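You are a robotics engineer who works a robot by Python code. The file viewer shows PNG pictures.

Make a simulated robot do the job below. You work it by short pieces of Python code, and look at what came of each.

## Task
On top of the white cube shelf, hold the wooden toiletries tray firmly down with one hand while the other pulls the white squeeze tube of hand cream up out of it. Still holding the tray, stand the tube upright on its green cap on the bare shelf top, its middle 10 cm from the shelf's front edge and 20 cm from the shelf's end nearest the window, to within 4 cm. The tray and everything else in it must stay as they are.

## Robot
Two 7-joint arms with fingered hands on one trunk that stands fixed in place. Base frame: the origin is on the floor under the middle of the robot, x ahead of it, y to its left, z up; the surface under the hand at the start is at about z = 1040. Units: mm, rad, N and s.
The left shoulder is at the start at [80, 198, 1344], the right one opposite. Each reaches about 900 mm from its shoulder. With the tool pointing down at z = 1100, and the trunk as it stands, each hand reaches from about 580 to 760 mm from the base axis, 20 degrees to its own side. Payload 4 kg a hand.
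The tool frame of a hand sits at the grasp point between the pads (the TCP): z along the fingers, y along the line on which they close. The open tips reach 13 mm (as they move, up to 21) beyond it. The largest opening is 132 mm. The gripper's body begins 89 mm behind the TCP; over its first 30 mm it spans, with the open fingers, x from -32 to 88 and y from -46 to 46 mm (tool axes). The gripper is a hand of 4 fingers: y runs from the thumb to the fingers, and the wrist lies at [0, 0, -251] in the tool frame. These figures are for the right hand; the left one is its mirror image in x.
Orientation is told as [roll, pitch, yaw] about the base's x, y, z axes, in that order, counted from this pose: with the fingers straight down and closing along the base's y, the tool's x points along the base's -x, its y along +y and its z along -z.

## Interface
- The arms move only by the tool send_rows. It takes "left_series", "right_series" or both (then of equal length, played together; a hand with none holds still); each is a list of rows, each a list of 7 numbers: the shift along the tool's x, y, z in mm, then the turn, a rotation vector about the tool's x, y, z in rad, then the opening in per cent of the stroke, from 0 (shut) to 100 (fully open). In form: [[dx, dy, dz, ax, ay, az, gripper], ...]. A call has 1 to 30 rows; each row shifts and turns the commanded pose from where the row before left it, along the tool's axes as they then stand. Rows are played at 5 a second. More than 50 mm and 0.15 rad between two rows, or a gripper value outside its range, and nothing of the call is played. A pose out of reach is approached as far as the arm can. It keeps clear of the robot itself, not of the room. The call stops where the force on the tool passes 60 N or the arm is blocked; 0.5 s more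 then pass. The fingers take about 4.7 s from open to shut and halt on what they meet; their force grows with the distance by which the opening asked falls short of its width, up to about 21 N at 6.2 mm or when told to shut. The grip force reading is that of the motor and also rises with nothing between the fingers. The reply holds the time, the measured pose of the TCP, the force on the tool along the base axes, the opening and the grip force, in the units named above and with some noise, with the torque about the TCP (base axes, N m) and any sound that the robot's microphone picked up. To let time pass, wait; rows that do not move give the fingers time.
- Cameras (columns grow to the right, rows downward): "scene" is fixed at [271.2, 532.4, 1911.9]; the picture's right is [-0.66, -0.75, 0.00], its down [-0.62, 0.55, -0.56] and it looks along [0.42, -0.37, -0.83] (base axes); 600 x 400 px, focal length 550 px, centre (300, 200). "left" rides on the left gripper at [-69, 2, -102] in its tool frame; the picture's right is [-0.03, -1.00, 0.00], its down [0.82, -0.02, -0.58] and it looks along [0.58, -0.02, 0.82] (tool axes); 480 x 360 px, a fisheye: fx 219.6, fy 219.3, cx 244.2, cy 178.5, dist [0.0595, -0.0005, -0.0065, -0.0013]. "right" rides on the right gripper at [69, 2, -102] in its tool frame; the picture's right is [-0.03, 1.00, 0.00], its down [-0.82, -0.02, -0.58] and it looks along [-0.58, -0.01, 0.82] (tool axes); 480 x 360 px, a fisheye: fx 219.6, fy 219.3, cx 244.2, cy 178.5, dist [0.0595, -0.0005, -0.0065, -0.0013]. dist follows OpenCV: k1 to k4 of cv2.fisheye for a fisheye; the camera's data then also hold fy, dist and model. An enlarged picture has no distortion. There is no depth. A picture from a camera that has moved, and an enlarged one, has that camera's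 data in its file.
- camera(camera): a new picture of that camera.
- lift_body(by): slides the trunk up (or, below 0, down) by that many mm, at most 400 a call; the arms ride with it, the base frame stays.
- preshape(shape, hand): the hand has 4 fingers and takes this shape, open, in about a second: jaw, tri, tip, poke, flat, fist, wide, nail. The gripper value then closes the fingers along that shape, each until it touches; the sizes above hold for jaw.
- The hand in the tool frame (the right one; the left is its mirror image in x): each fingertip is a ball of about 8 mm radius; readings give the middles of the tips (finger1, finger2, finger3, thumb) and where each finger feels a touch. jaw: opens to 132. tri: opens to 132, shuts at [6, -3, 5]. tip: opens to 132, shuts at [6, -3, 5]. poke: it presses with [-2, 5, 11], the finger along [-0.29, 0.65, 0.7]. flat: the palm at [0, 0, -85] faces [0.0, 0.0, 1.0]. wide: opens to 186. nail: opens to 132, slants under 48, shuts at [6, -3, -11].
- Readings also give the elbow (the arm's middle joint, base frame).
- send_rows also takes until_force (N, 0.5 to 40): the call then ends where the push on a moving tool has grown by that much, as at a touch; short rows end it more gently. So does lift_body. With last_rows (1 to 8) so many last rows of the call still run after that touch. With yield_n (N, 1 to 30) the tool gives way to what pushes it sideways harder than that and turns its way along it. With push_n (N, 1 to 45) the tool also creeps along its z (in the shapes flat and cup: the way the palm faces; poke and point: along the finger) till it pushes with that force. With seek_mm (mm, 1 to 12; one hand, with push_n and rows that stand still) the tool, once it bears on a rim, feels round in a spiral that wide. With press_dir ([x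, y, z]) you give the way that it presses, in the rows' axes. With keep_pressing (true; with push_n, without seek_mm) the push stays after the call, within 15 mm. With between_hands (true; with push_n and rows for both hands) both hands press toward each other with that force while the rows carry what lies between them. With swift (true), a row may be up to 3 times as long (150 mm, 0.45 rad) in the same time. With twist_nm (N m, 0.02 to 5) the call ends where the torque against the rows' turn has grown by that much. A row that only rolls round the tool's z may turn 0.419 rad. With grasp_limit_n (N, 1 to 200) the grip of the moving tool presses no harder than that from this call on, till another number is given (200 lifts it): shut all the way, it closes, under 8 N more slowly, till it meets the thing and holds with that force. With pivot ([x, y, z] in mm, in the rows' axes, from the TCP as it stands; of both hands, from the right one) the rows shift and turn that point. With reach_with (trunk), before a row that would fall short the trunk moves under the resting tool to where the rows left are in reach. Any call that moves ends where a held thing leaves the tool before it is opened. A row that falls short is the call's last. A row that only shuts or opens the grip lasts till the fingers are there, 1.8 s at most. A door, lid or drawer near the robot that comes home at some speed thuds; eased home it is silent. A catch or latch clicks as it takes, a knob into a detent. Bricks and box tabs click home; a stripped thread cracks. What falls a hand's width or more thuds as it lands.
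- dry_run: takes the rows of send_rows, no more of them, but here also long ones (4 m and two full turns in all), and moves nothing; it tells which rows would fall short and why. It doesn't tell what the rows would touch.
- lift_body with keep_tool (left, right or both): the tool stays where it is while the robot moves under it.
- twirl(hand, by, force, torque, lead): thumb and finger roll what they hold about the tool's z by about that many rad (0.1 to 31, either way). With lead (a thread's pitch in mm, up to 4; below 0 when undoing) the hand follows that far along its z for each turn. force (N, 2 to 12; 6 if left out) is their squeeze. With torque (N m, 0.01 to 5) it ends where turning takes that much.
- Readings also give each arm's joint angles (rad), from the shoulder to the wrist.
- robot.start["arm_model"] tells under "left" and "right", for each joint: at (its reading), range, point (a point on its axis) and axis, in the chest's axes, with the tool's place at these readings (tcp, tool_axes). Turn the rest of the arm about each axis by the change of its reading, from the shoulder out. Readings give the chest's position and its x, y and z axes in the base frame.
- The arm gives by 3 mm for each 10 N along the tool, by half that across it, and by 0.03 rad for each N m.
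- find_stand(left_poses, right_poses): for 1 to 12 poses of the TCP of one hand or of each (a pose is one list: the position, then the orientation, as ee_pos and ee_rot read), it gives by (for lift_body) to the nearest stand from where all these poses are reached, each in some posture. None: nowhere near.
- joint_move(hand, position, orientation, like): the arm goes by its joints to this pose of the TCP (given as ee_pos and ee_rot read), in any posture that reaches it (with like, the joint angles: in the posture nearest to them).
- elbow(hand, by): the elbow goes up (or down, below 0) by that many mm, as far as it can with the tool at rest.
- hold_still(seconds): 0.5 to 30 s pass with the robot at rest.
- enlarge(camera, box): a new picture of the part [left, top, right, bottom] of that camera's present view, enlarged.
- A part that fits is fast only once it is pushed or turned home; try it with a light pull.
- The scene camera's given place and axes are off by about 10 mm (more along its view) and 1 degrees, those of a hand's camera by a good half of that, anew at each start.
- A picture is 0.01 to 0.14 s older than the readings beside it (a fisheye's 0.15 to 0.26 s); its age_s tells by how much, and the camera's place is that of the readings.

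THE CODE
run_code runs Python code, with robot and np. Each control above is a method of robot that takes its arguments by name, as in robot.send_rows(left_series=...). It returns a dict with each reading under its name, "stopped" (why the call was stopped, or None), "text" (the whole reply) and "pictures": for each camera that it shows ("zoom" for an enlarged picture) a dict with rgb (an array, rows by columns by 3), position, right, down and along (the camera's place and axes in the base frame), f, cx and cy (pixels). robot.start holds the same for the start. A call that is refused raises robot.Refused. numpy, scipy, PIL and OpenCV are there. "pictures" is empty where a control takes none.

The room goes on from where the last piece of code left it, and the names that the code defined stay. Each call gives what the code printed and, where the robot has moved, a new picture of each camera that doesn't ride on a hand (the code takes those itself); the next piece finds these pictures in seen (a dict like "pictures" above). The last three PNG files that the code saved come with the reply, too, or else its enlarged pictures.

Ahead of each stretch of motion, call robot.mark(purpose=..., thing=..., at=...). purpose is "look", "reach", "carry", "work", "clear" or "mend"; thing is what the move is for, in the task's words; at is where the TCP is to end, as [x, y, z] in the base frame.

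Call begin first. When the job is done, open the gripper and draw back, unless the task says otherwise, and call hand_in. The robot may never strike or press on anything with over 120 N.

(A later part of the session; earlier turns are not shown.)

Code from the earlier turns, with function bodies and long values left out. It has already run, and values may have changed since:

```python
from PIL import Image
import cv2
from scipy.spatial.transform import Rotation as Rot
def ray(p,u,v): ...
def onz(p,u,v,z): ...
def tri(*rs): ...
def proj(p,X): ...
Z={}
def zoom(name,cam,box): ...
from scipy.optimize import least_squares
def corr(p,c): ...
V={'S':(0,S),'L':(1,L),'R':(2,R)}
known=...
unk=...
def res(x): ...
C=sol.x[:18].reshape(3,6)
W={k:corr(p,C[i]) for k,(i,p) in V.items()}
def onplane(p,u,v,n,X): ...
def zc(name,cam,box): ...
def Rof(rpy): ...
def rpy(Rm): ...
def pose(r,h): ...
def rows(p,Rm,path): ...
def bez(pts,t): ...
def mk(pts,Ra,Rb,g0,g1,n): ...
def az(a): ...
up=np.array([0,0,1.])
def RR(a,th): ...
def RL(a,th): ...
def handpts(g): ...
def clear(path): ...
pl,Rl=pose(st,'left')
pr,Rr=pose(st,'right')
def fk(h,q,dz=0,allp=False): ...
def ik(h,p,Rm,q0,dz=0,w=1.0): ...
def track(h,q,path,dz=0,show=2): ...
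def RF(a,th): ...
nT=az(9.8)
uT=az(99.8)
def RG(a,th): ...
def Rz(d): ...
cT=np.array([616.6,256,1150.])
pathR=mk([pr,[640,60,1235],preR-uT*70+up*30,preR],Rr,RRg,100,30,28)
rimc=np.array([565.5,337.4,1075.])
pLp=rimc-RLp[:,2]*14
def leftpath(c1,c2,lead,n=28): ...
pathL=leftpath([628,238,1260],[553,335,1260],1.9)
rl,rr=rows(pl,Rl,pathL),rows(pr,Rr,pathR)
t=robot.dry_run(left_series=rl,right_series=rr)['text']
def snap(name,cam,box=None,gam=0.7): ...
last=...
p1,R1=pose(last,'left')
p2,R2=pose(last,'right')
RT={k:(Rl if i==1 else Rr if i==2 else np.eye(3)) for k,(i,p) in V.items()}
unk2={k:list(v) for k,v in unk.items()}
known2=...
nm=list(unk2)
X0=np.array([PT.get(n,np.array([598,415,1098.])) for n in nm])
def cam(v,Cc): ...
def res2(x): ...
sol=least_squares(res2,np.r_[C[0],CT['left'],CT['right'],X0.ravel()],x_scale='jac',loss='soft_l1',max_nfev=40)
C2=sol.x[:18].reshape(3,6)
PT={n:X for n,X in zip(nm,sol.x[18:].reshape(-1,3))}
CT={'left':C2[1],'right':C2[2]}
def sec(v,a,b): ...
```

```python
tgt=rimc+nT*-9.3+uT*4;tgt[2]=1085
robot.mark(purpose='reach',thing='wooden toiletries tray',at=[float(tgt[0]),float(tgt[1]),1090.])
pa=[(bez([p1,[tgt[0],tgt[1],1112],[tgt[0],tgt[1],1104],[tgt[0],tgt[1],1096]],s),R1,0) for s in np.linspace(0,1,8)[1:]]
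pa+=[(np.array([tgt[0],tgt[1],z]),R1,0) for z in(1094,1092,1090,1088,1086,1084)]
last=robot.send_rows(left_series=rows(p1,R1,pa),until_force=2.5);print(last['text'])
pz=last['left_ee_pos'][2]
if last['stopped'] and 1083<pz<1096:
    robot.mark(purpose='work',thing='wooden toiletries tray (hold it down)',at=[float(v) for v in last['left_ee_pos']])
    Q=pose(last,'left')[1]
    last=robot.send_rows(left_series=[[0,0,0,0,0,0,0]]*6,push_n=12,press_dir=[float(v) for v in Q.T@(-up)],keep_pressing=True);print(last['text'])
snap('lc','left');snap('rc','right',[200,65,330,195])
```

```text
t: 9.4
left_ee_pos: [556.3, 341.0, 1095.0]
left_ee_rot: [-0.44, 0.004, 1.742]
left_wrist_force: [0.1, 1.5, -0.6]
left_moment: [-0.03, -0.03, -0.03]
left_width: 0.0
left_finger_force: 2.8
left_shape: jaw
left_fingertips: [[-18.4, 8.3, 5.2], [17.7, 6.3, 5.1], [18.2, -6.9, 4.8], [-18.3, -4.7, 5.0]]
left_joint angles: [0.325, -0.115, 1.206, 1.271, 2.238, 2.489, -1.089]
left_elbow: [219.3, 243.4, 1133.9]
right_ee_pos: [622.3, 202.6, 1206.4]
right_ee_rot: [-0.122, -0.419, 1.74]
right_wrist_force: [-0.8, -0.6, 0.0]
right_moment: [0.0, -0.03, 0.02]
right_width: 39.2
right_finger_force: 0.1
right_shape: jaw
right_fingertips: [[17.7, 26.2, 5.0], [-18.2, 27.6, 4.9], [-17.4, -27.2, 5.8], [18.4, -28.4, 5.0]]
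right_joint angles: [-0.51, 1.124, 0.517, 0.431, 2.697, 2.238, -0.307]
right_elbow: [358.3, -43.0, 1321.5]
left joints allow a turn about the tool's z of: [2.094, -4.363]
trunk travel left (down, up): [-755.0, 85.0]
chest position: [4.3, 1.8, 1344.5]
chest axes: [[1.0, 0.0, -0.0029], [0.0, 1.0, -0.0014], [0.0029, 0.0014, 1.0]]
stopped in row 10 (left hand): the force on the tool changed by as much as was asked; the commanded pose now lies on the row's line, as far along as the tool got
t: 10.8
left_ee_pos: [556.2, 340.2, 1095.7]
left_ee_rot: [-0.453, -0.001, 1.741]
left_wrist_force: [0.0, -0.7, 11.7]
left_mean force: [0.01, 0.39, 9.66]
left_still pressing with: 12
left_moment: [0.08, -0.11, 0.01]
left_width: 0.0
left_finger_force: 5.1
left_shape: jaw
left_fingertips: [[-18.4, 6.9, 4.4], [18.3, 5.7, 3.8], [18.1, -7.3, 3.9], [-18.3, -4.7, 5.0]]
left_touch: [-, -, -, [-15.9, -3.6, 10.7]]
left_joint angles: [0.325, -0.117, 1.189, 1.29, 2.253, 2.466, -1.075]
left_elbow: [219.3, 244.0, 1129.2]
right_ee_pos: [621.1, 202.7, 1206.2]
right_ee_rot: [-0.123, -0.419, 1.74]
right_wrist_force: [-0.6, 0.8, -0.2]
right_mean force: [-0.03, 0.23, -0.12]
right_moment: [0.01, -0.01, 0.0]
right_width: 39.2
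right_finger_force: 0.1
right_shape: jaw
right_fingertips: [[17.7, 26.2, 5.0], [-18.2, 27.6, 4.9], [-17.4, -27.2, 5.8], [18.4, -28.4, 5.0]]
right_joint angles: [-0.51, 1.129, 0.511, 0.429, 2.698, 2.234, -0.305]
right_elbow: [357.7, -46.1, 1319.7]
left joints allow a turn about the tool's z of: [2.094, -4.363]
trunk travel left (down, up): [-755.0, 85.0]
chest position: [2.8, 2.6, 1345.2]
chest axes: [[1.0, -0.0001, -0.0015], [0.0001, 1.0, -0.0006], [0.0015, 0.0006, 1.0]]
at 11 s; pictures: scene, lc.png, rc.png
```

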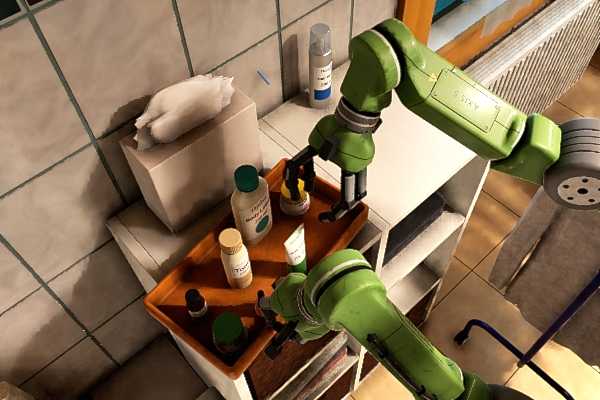

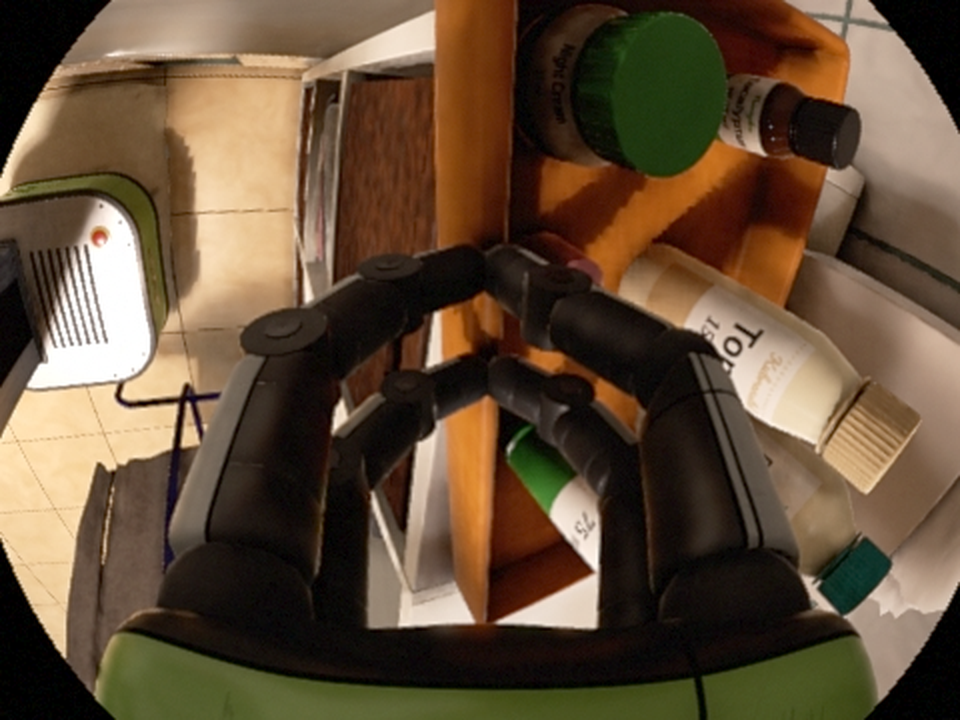

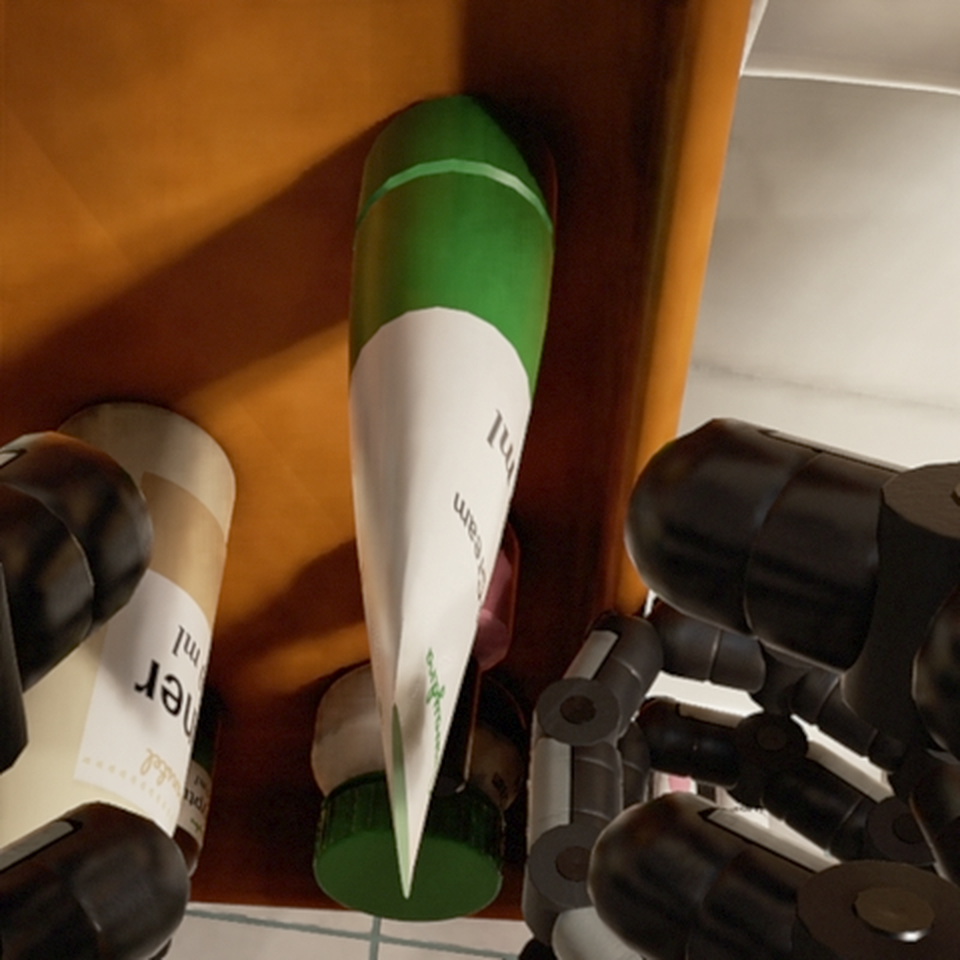

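```python
p2,R2=pose(last,'right')
for uv,x in [((150,545),18),((627,525),18),((189,880),-18),((592,862),-18)]:
    print((R2.T@(onplane(W['rc'],uv[0]/2,uv[1]/2,R2[:,0],p2+R2[:,0]*x)-p2)).round(1))
for z in(1178,1182,1186):
    a=onz(W['rc'],203.5,448.5,z);b=onz(W['rc'],198,351.5,z);print(z,a.round(1),b.round(1),np.linalg.norm(a-b).round(1),np.degrees(np.arctan2(*(b-a)[1::-1])).round(1))
print(tri(ray(W['rc'],203.5,448.5),ray(W['l1'],313,362)),tri(ray(W['rc'],198,351.5),ray(W['l1'],141,382)))
print(tri(ray(W['rc'],203.5,448.5),ray(W['s2'],317,62)),tri(ray(W['rc'],198,351.5),ray(W['s2'],223,166)))
print(tri(ray(W['rc'],227,118),ray(W['l1'],298,183)))
snap('sc','scene',[130,140,400,390],1.0)
A=cv2.cvtColor(Z['s1']['rgb'],cv2.COLOR_RGB2GRAY).astype(np.float32);B=cv2.cvtColor(Z['sc']['rgb'],cv2.COLOR_RGB2GRAY).astype(np.float32)
for n,(u,v) in dict(trBL=(112,258),toner=(244,160),tube=(348,155),tissue=(156,135),shelf=(55,135)).items():print(n,np.round(cv2.phaseCorrelate(A[v-24:v+24,u-24:u+24].copy(),B[v-24:v+24,u-24:u+24].copy())[0],2))
```

```text
[ 18.  -20.7   4. ]
[18.  18.7  5.2]
[-18.  -20.6   6.2]
[-18.   19.    7.5]
1178 [ 611.4  280.3 1178. ] [ 619.4  234.3 1178. ] 46.6 -80.2
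1182 [ 612.2  273.  1182. ] [ 619.9  228.9 1182. ] 44.8 -80.2
1186 [ 613.   265.7 1186. ] [ 620.3  223.5 1186. ] 42.9 -80.2
(array([ 621.8,  234.9, 1196.6]), [8.0, 8.0]) (array([ 608.3,  280.5, 1159.1]), [14.4, 14.4])
(array([ 612.9,  241.7, 1197.9]), [2.8, 2.8]) (array([ 619.4,  270.9, 1152.9]), [3.4, 3.4])
(array([ 613.7,  257.7, 1063.4]), [1.4, 1.4])
trBL [-0.36 -0.27]
toner [ 0.03 -0.16]
tube [0.05 0.24]
tissue [-0.07 -0.23]
shelf [-0.19  0.03]
at 11 s; pictures: sc.png
```

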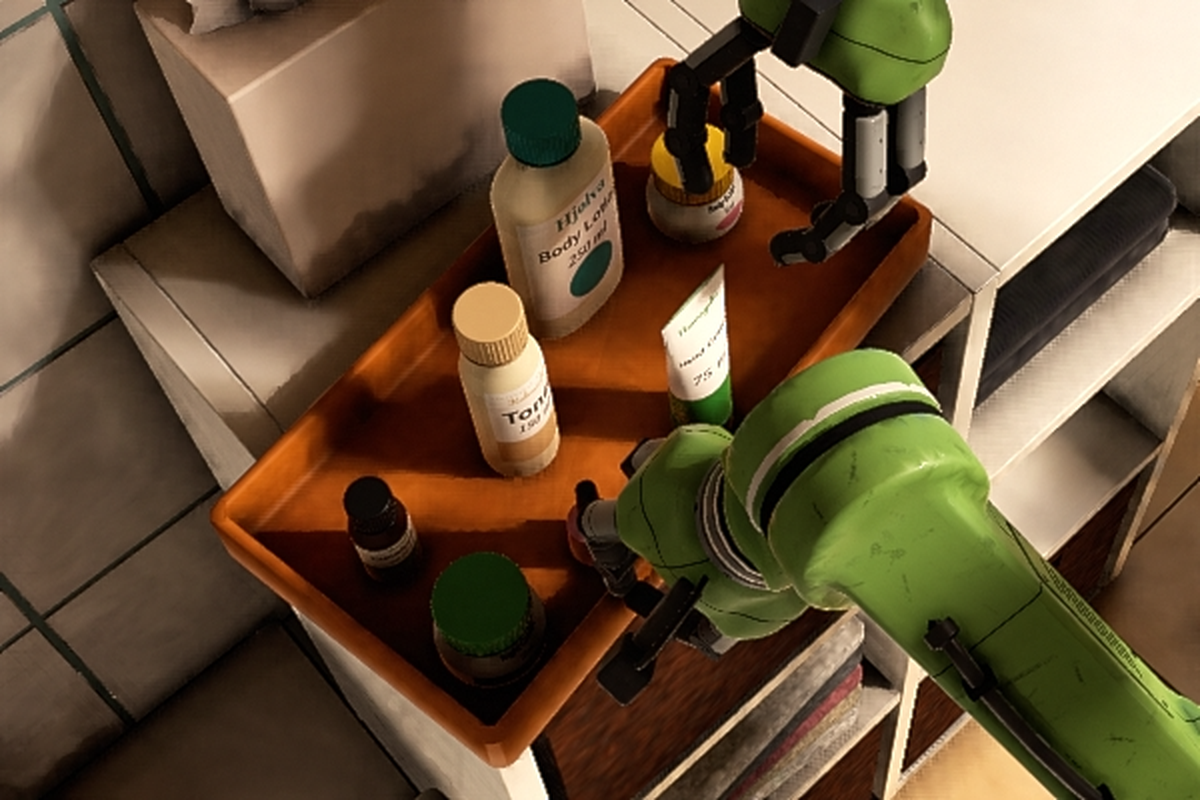

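```python
unk2['crR']=[('s2',317,62),('l1',313,362),('rb',201,355.5),('sb',337.5,77)];unk2['crL']=[('s2',223,166),('l1',141,382),('rb',206.5,453)]
sol=least_squares(res2,sol.x,x_scale='jac',loss='soft_l1',max_nfev=40)
C2=sol.x[:18].reshape(3,6);print(C2.round(4),sol.cost)
PT={n:X for n,X in zip(nm,sol.x[18:].reshape(-1,3))}
for n in nm:print(n,PT[n].round(1))
C[0]=C2[0];CT={'left':C2[1],'right':C2[2]};V['rc']=(2,Z['rc']);RT['rc']=R2;W.update({v:cam(v,C2) for v in V})
for uv,x in [((150,545),18),((627,525),18),((189,880),-18),((592,862),-18)]:
    print((R2.T@(onplane(W['rc'],uv[0]/2,uv[1]/2,R2[:,0],p2+R2[:,0]*x)-p2)).round(1))
z=PT['crR'][2];a=onz(W['rc'],203.5,448.5,z);b=onz(W['rc'],198,351.5,z);print(a,b,(a+b)/2)
```

```text
[[-0.3699 -1.1031  8.5967  0.0233 -0.0145 -0.0179]
 [ 1.1949  0.0204 -3.088   0.0024  0.0045 -0.003 ]
 [-4.1874 -8.0942 -7.3775 -0.0015 -0.0012  0.0042]] 29.35610725713394
crR [ 618.2  234.5 1179.7]
crL [ 610.2  281.2 1179.7]
shFR [ 568.7 -297.  1039.5]
seam1 [ 570.7   86.4 1039.5]
seam2 [ 569.8   64.7 1039.6]
trFR [ 609.8   87.2 1080.2]
trBR [ 795.7  122.1 1080. ]
trBL [ 733.4  487.9 1080.2]
yel [ 721.4  166.4 1100. ]
teal [ 727.3  257.9 1223.1]
dark [ 666.3  429.4 1121. ]
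toner [ 673.2  338.4 1187.2]
pink [ 599.7  347.4 1116.9]
jar [ 595.5  418.7 1099.7]
[ 18.  -20.6   3.4]
[18.  18.6  4.7]
[-18.  -20.5   5.7]
[-18.  19.   7.]
[ 611.65315897  277.97499966 1179.68439246] [ 619.50288037  232.54250777 1179.68439246] [ 615.57801967  255.25875372 1179.68439246]
at 11 s; pictures: none, as the robot has not moved
```

```python
cT=np.array([614.4,257.0,1150.]);pRg=cT-R2[:,2]*5
robot.mark(purpose='reach',thing='white squeeze tube of hand cream',at=[float(v) for v in pRg])
pa=mk([p2,pRg-uT*16+up*28,pRg],R2,R2,30,20,12)
last=robot.send_rows(right_series=rows(p2,R2,pa));print(last['text']);print(pRg)
snap('rd','right',[180,40,340,200]);snap('sd','scene',[250,195,340,285])
```

```text
t: 14.2
left_ee_pos: [556.3, 340.3, 1095.7]
left_ee_rot: [-0.453, -0.001, 1.741]
left_wrist_force: [1.2, -0.7, 10.9]
left_still pressing with: 12
left_moment: [0.07, -0.14, 0.0]
left_width: 0.0
left_finger_force: 5.1
left_shape: jaw
left_fingertips: [[-18.4, 6.9, 4.4], [18.3, 5.7, 3.8], [18.1, -7.3, 3.9], [-18.3, -4.7, 5.0]]
left_touch: [-, -, -, [-14.5, -2.8, 11.6]]
left_joint angles: [0.325, -0.117, 1.189, 1.29, 2.253, 2.468, -1.075]
left_elbow: [219.3, 244.0, 1129.2]
right_ee_pos: [615.0, 255.5, 1154.3]
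right_ee_rot: [-0.122, -0.419, 1.74]
right_wrist_force: [1.1, -0.4, -0.2]
right_moment: [0.02, -0.02, -0.02]
right_width: 27.0
right_finger_force: 0.1
right_shape: jaw
right_fingertips: [[18.1, 20.9, 5.1], [-17.3, 21.3, 5.2], [-18.3, -21.0, 5.1], [17.8, -20.9, 4.8]]
right_joint angles: [-0.588, 1.199, 0.3, 0.436, 2.803, 2.004, -0.147]
right_elbow: [350.8, -14.7, 1308.4]
right joints allow a turn about the tool's z of: [3.142, -2.793]
trunk travel left (down, up): [-755.0, 85.0]
chest position: [2.9, 2.8, 1345.2]
chest axes: [[1.0, 0.0, -0.0016], [0.0, 1.0, -0.0007], [0.0016, 0.0007, 1.0]]
[ 614.13528221  254.90666038 1154.53297405]
at 14 s; pictures: scene, rd.png, sd.png
```

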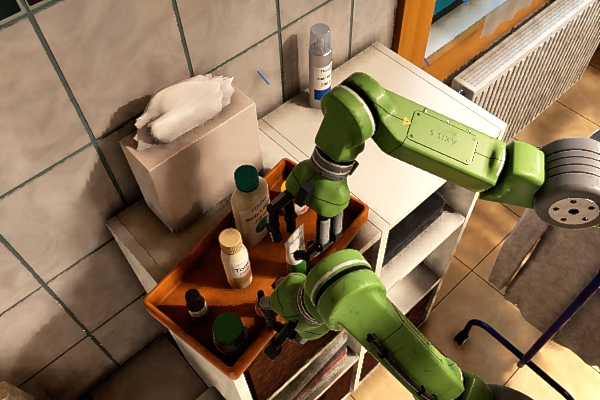

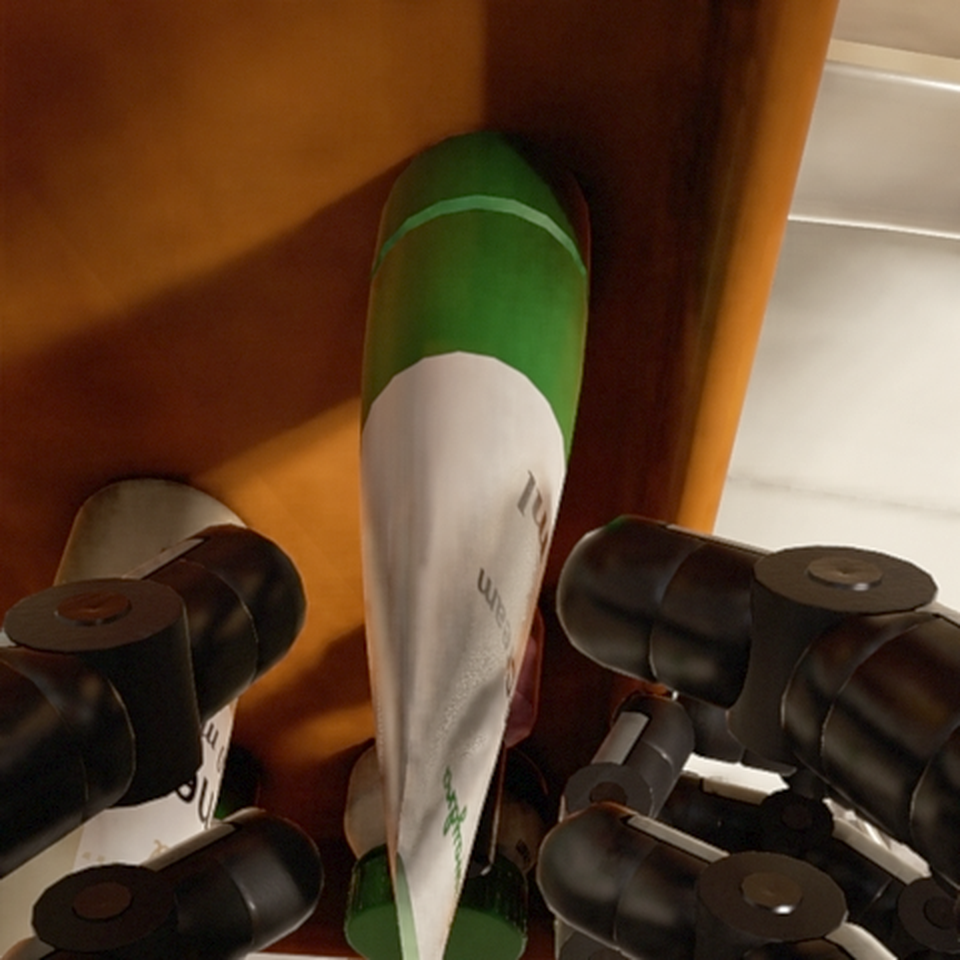

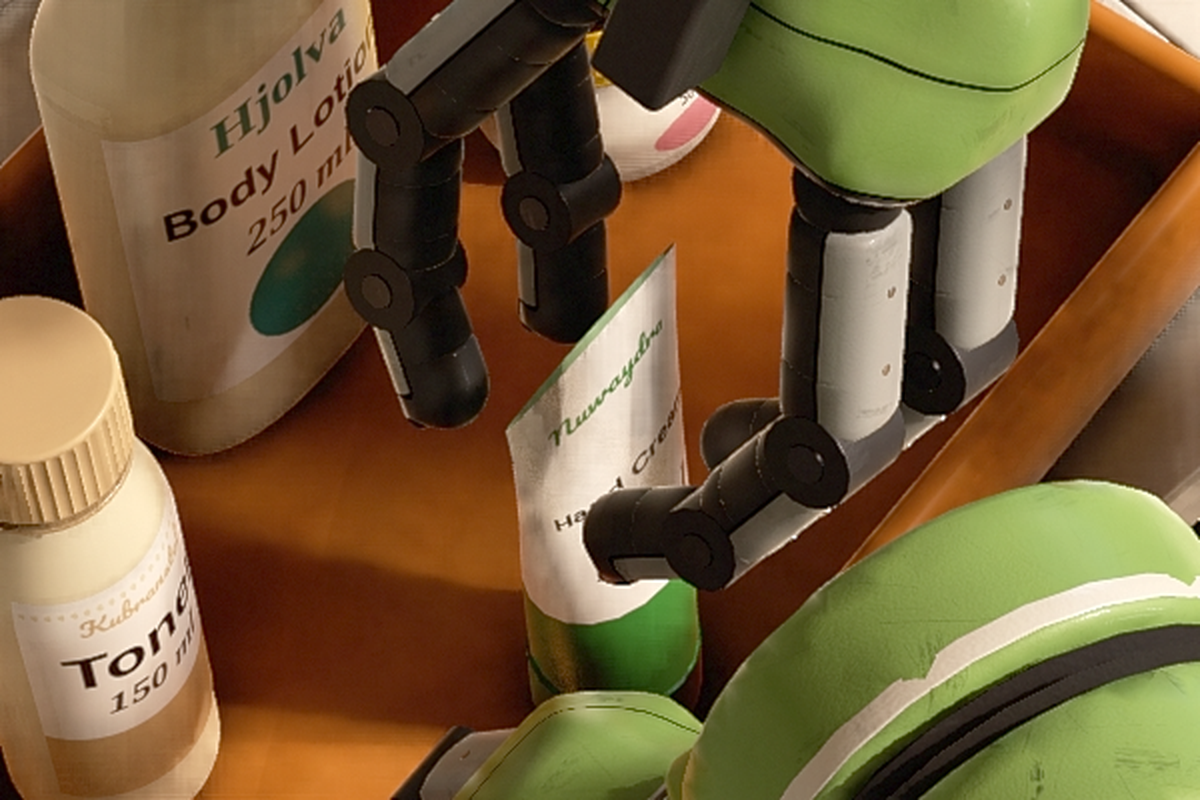

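```python
c0=(PT['crR']+PT['crL'])/2
for uv in [(537,460),(653,370),(507,430),(676,243)]:
    X=onplane(W['sd'],uv[0]/2,uv[1]/2,nT,c0)-c0;print(uv,round(X@uT,1),round(X[2],1))
p3,R3=pose(last,'right')
print(tri(ray(W['rd'],199,431),ray(W['rc'],198,351.5)),tri(ray(W['rd'],243,101),ray(W['rc'],228.5,82.5)))
for x in(18,-18):
    X=p3+R3@[x,0,5]-c0;print(round(X@uT,1),round(X@nT,1),round(X[2],1))
snap('re','right',[160,40,360,240])
```

```text
(537, 460) 17.1 -20.1
(653, 370) -16.1 -33.8
(507, 430) 23.9 0.4
(676, 243) -24.2 -0.1
(array([ 619.8,  223.6, 1186.3]), [0.5, 0.5]) (array([ 615.3,  249.7, 1054.8]), [0.7, 0.7])
-16.9 1.0 -37.2
16.0 1.0 -22.6
at 14 s; pictures: re.png
```

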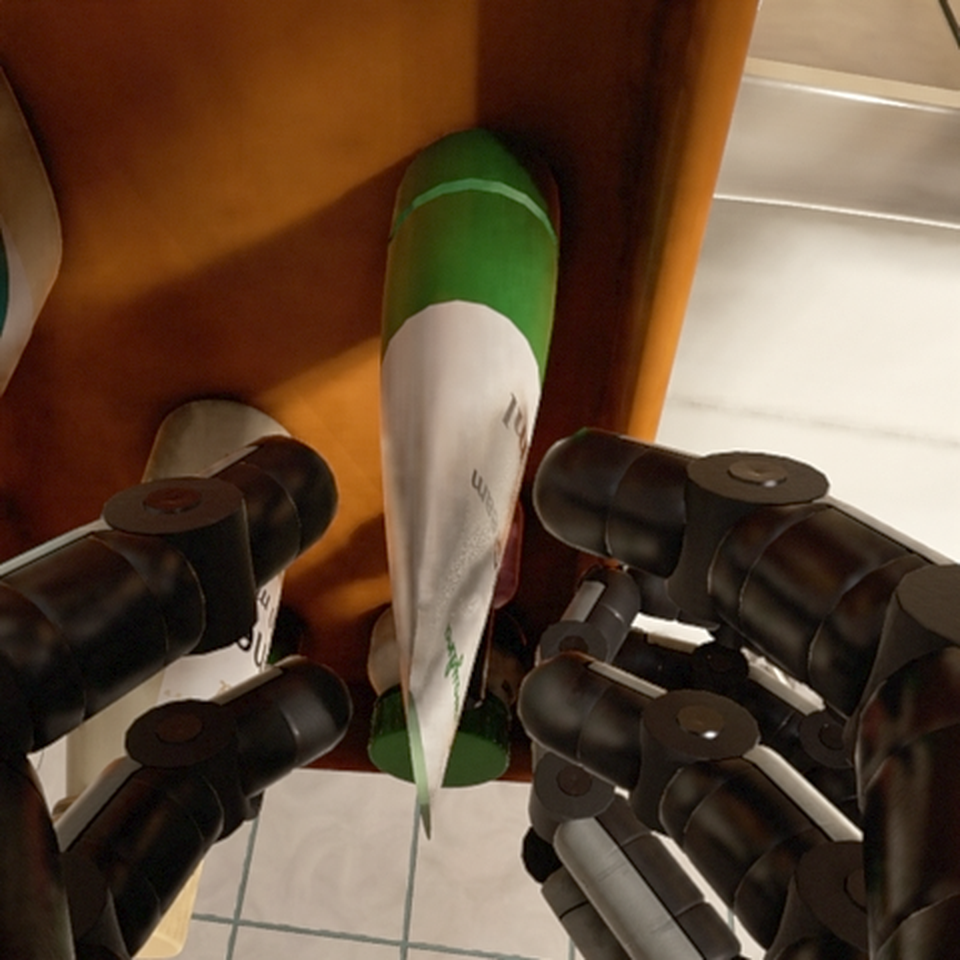

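```python
def brief(r):
    for k in ['t','left_ee_pos','left_wrist_force','left_still pressing with','right_ee_pos','right_ee_rot','right_wrist_force','right_mean force','right_width','right_finger_force','right_fingertips','right_touch','right_joint angles','stopped']:
        if k in r:print(k,r[k])
    for l in r['text'].split('\n'):
        if 'sound' in l or 'heard' in l:print(l)
last=robot.send_rows(right_series=[[0,0.8,0,0,0,0,14],[0,0,0,0,0,0,8],[0,0,0,0,0,0,0],[0,0,0,0,0,0,0]],grasp_limit_n=8);brief(last)
snap('rf','right',[160,40,360,240]);snap('sf','scene',[250,195,340,285])
```

```text
t 16.3
left_ee_pos [556.3, 340.3, 1095.7]
left_wrist_force [0.4, 0.5, 12.1]
left_still pressing with 12
right_ee_pos [612.5, 255.6, 1154.3]
right_ee_rot [-0.122, -0.419, 1.74]
right_wrist_force [0.7, 0.3, -0.1]
right_mean force [0.2, -0.41, -0.01]
right_width 11.8
right_finger_force 7.5
right_fingertips [[18.0, 10.6, 3.7], [-18.1, 9.8, 4.1], [-17.1, -9.0, 3.7], [18.1, -11.9, 4.4]]
right_touch [[17.1, 4.4, 6.1], [-17.9, 4.6, 5.0], [-17.9, -3.8, 3.8], [17.2, -6.1, 5.2]]
right_joint angles [-0.59, 1.187, 0.312, 0.443, 2.8, 2.011, -0.148]
stopped None
at 16 s; pictures: scene, rf.png, sf.png
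```

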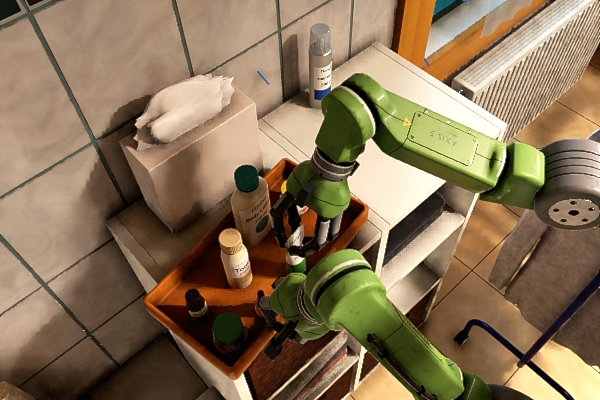

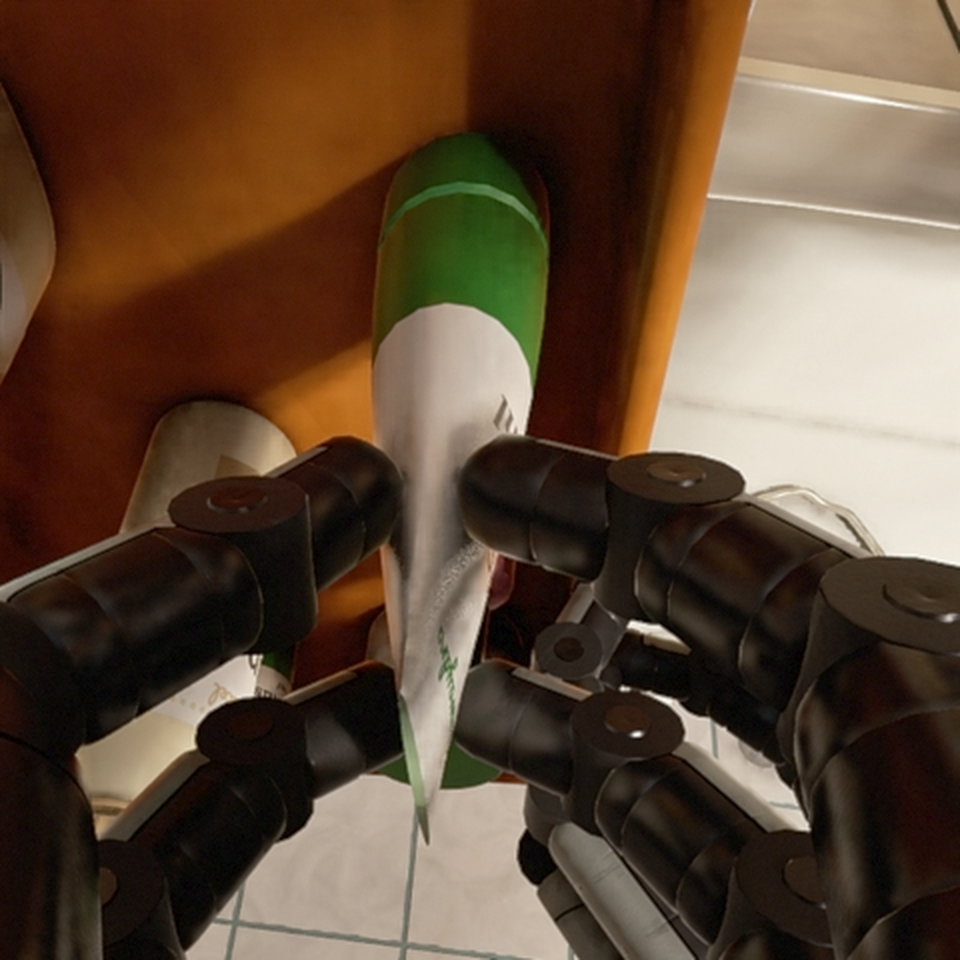

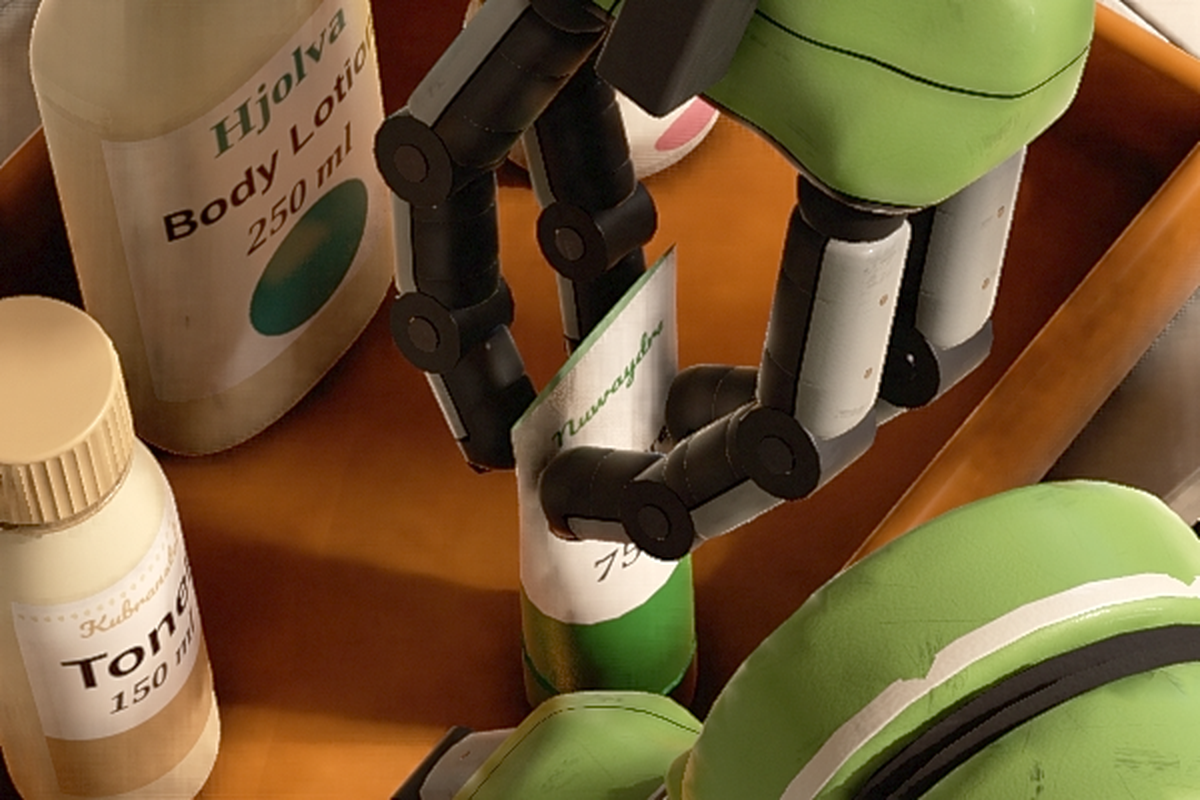

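```python
p3,R3=pose(last,'right');top=p3+up*65
robot.mark(purpose='work',thing='white squeeze tube of hand cream (pull it up out of the tray)',at=[float(v) for v in top])
last=robot.send_rows(right_series=rows(p3,R3,mk([p3,top],R3,R3,0,0,9)));brief(last)
snap('rg','right',[160,40,360,240]);snap('sg','scene',[245,175,345,275]);snap('lg','left')
```

```text
t 18.6
left_ee_pos [556.3, 340.3, 1095.7]
left_wrist_force [-0.2, 0.2, 11.5]
left_still pressing with 12
right_ee_pos [614.2, 256.1, 1218.5]
right_ee_rot [-0.122, -0.419, 1.74]
right_wrist_force [0.3, -0.1, -1.0]
right_width 11.8
right_finger_force 8.5
right_fingertips [[18.0, 10.6, 3.7], [-18.1, 9.8, 4.1], [-17.1, -9.0, 3.7], [18.1, -11.9, 4.4]]
right_touch [[17.2, 5.5, 5.2], [-18.4, 4.7, 4.5], [-17.6, -4.0, 4.6], [17.0, -6.4, 5.6]]
right_joint angles [-0.588, 1.367, 0.264, 0.358, 2.765, 2.077, -0.171]
stopped None
at 19 s; pictures: scene, rg.png, sg.png, lg.png
```

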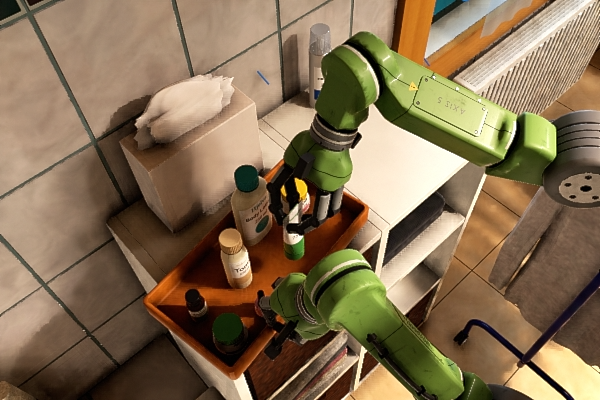

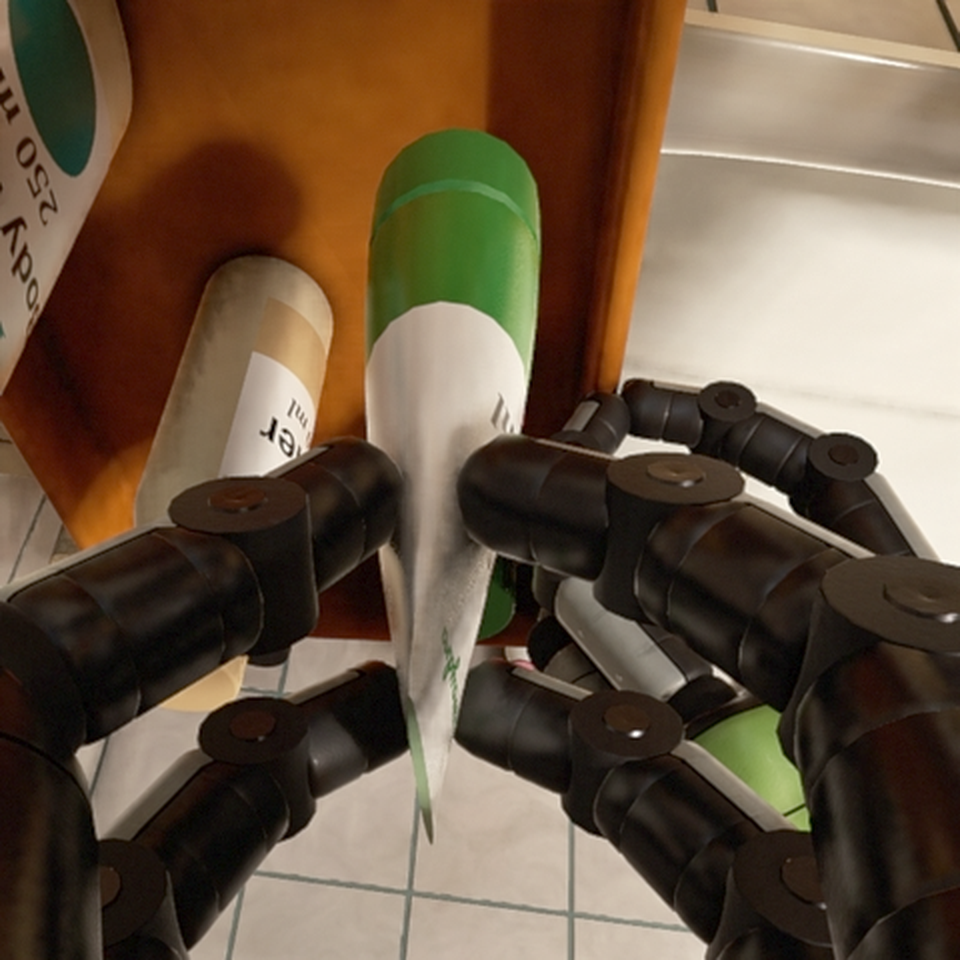

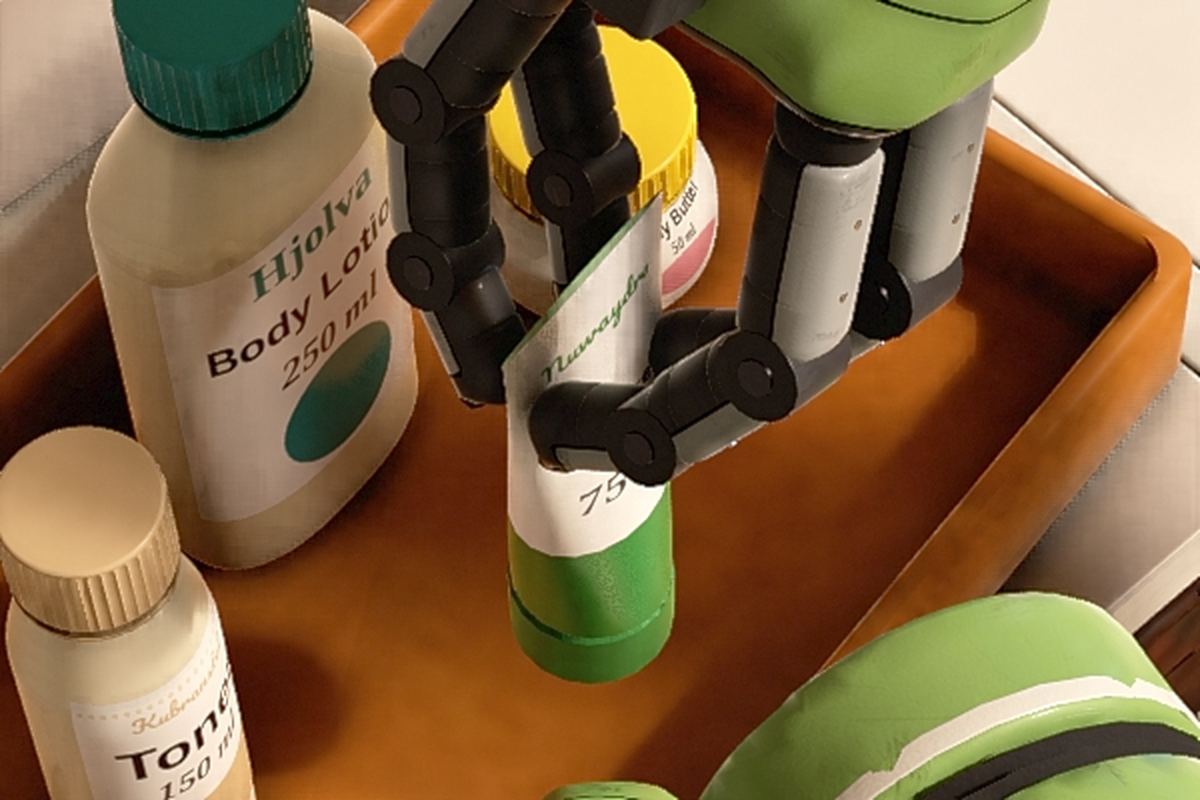

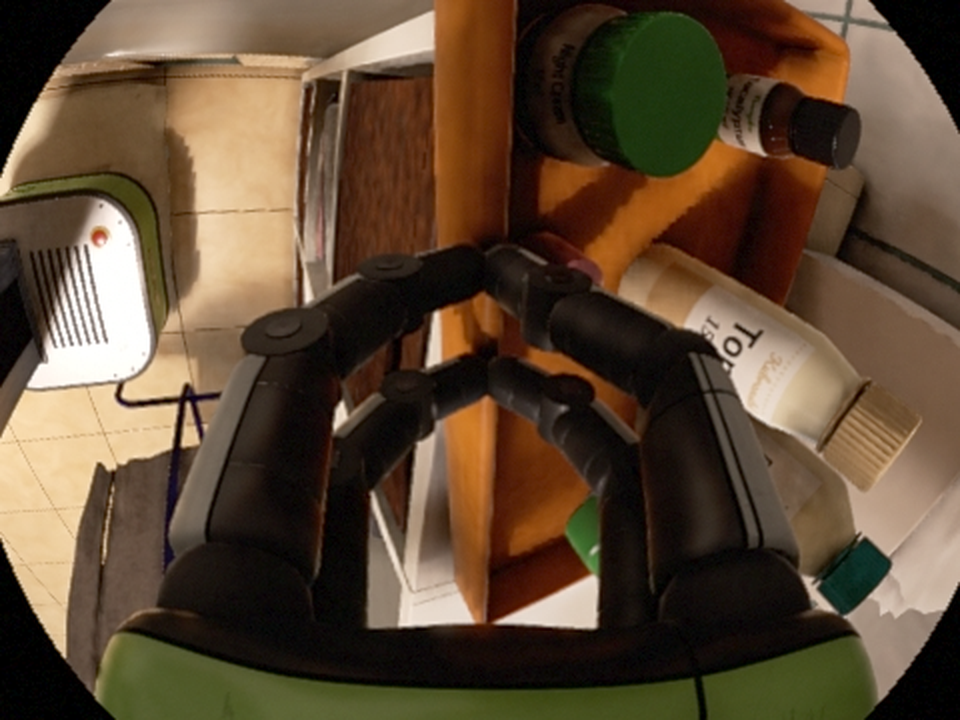

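```python
p4,R4=pose(last,'right')
Rp=Rz(-22)@Rot.from_rotvec(uT*np.radians(2.0)).as_matrix()@R4
hov=np.array([669,-98,1163.])
rr=rows(p4,R4,mk([p4,[635,110,1228],[669,-98,1238],hov],R4,Rp,0,0,22))
t=robot.dry_run(right_series=rr)['text'];print(t.split('\n')[0])
if t.startswith('every'):
    robot.mark(purpose='carry',thing='white squeeze tube of hand cream',at=[669,-98,1147])
    last=robot.send_rows(right_series=rr);brief(last)
    snap('rh','right',[160,40,360,240]);snap('sh','scene',[365,85,465,185]);snap('ri','right')
```

```text
every row is in reach
t 24.0
left_ee_pos [556.3, 340.2, 1095.7]
left_wrist_force [-0.1, 1.7, 11.5]
left_still pressing with 12
right_ee_pos [669.8, -99.6, 1163.6]
right_ee_rot [-0.083, -0.423, 1.345]
right_wrist_force [0.4, -0.6, -0.5]
right_width 11.8
right_finger_force 8.1
right_fingertips [[18.0, 10.6, 3.7], [-18.1, 9.8, 4.1], [-17.1, -9.0, 3.7], [18.1, -11.9, 4.4]]
right_touch [[16.8, 5.2, 5.2], [-17.9, 3.5, 4.8], [-18.2, -2.6, 4.2], [16.8, -6.7, 5.0]]
right_joint angles [-0.005, 0.649, 0.951, 0.552, 2.574, 2.496, -0.541]
stopped None
at 24 s; pictures: scene, rh.png, sh.png, ri.png
```

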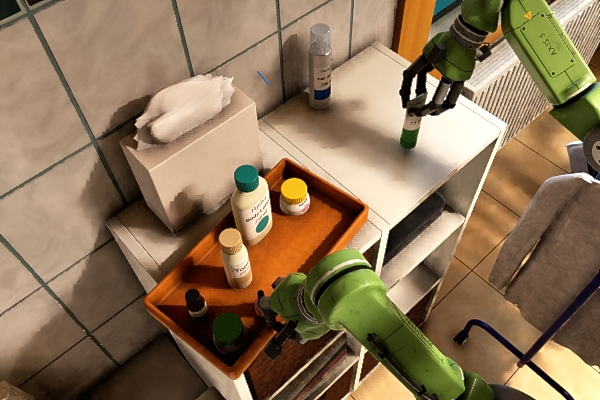

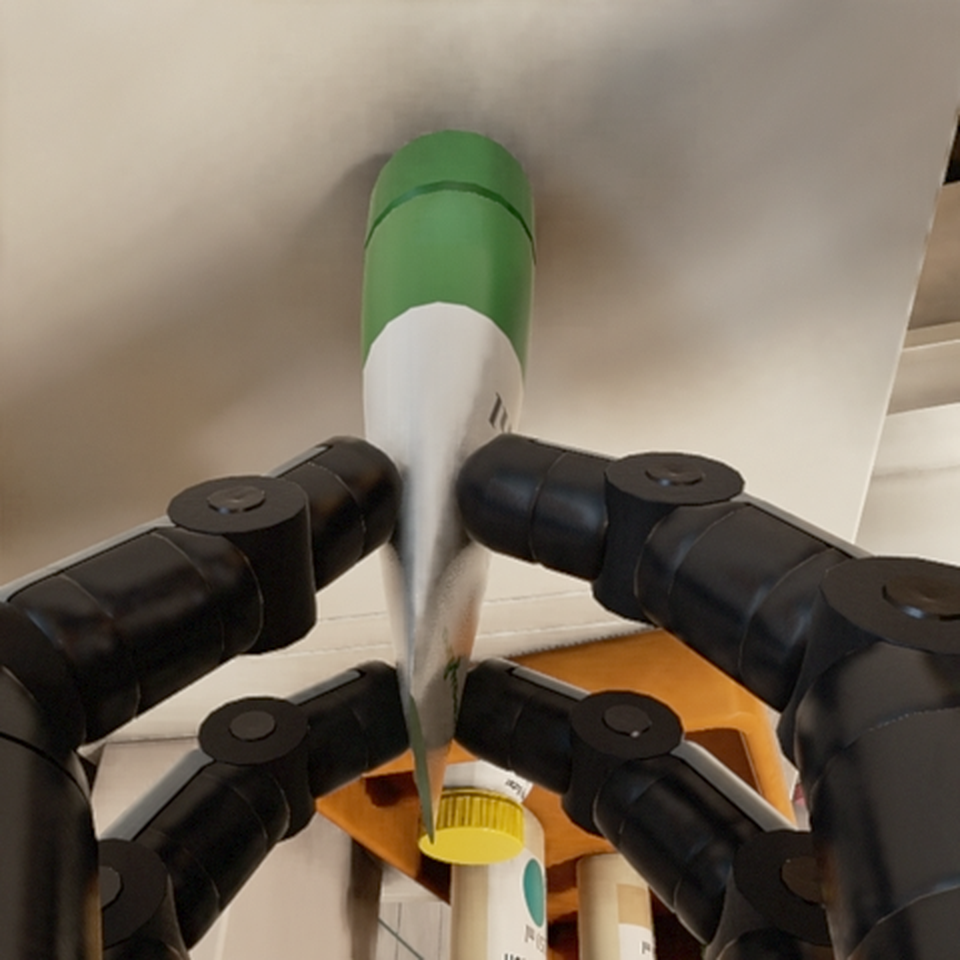

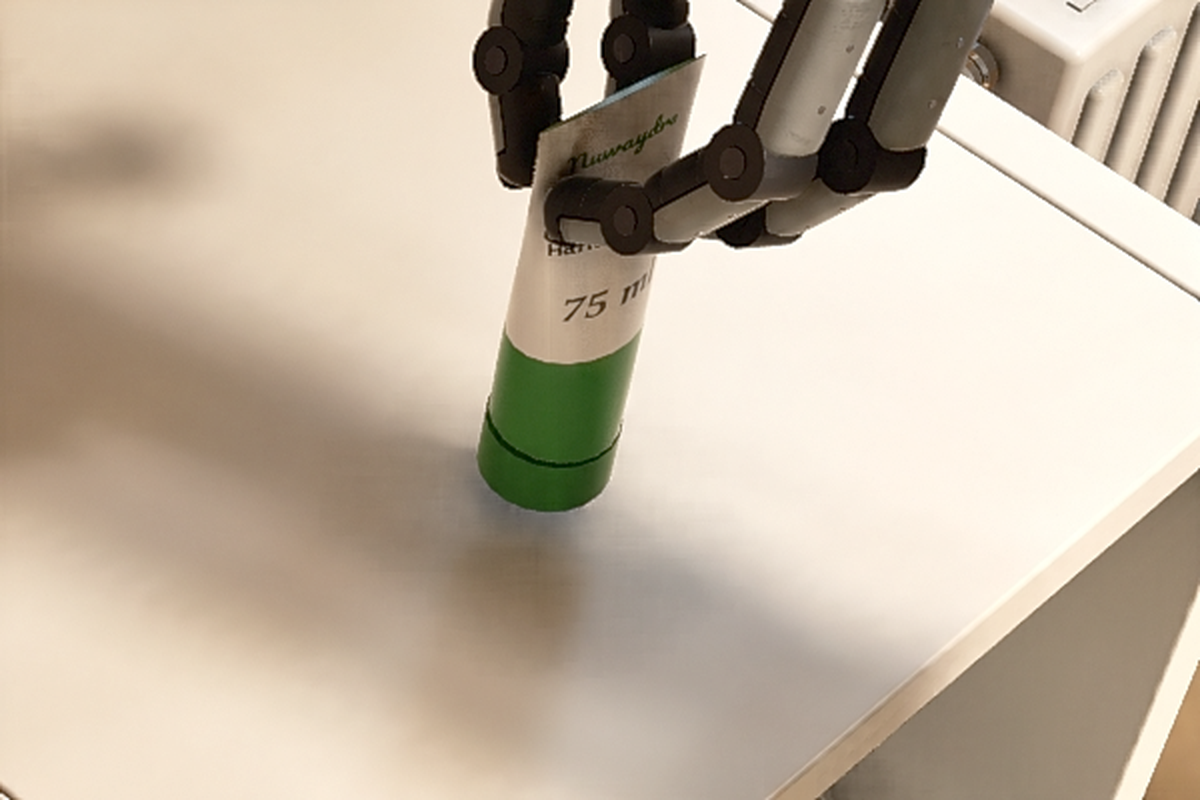

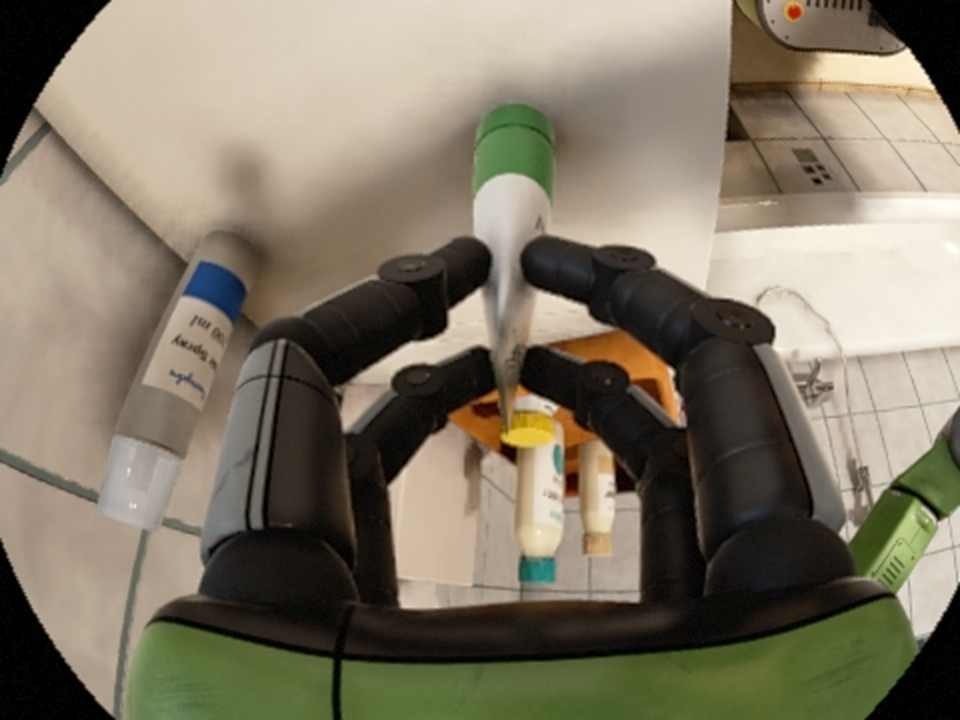

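```python
p5,R5=pose(last,'right')
print('front edge',onz(W['rh'],448,185,1040).round(),onz(W['sh'],500,302,1040).round(),'end',onz(W['sh'],550,83,1040).round())
pa=[(np.array([p5[0],p5[1]+min(1,i*.4),z]),R5,0) for i,z in enumerate([1159.5,1155.5,1152.5,1150.5,1149,1147.5,1146,1144.5,1143,1141.5,1140])]
last=robot.send_rows(right_series=rows(p5,R5,pa),until_force=2.0);brief(last)
snap('rj','right',[160,40,360,240]);snap('sj','scene',[365,85,465,185])
```

```text
front edge [ 572.  -18. 1040.] [ 569. -157. 1040.] end [ 644. -296. 1040.]
t 26.3
left_ee_pos [556.3, 340.2, 1095.7]
left_wrist_force [0.4, 0.9, 12.4]
left_still pressing with 12
right_ee_pos [668.8, -98.6, 1146.5]
right_ee_rot [-0.083, -0.423, 1.345]
right_wrist_force [0.3, -0.4, 0.8]
right_width 10.6
right_finger_force 8.3
right_fingertips [[17.2, 10.1, 2.8], [-18.1, 8.7, 2.7], [-17.1, -9.0, 3.7], [18.4, -12.3, 4.8]]
right_touch [[17.4, 4.0, 4.0], [-17.9, 3.0, 4.2], [-18.2, -3.6, 4.1], [16.9, -7.0, 5.0]]
right_joint angles [-0.009, 0.614, 0.934, 0.586, 2.597, 2.463, -0.522]
stopped stopped in row 9 (right hand): the force on the tool changed by as much as was asked; the commanded pose now lies on the row's line, as far along as the tool got
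at 26 s; pictures: scene, rj.png, sj.png
```

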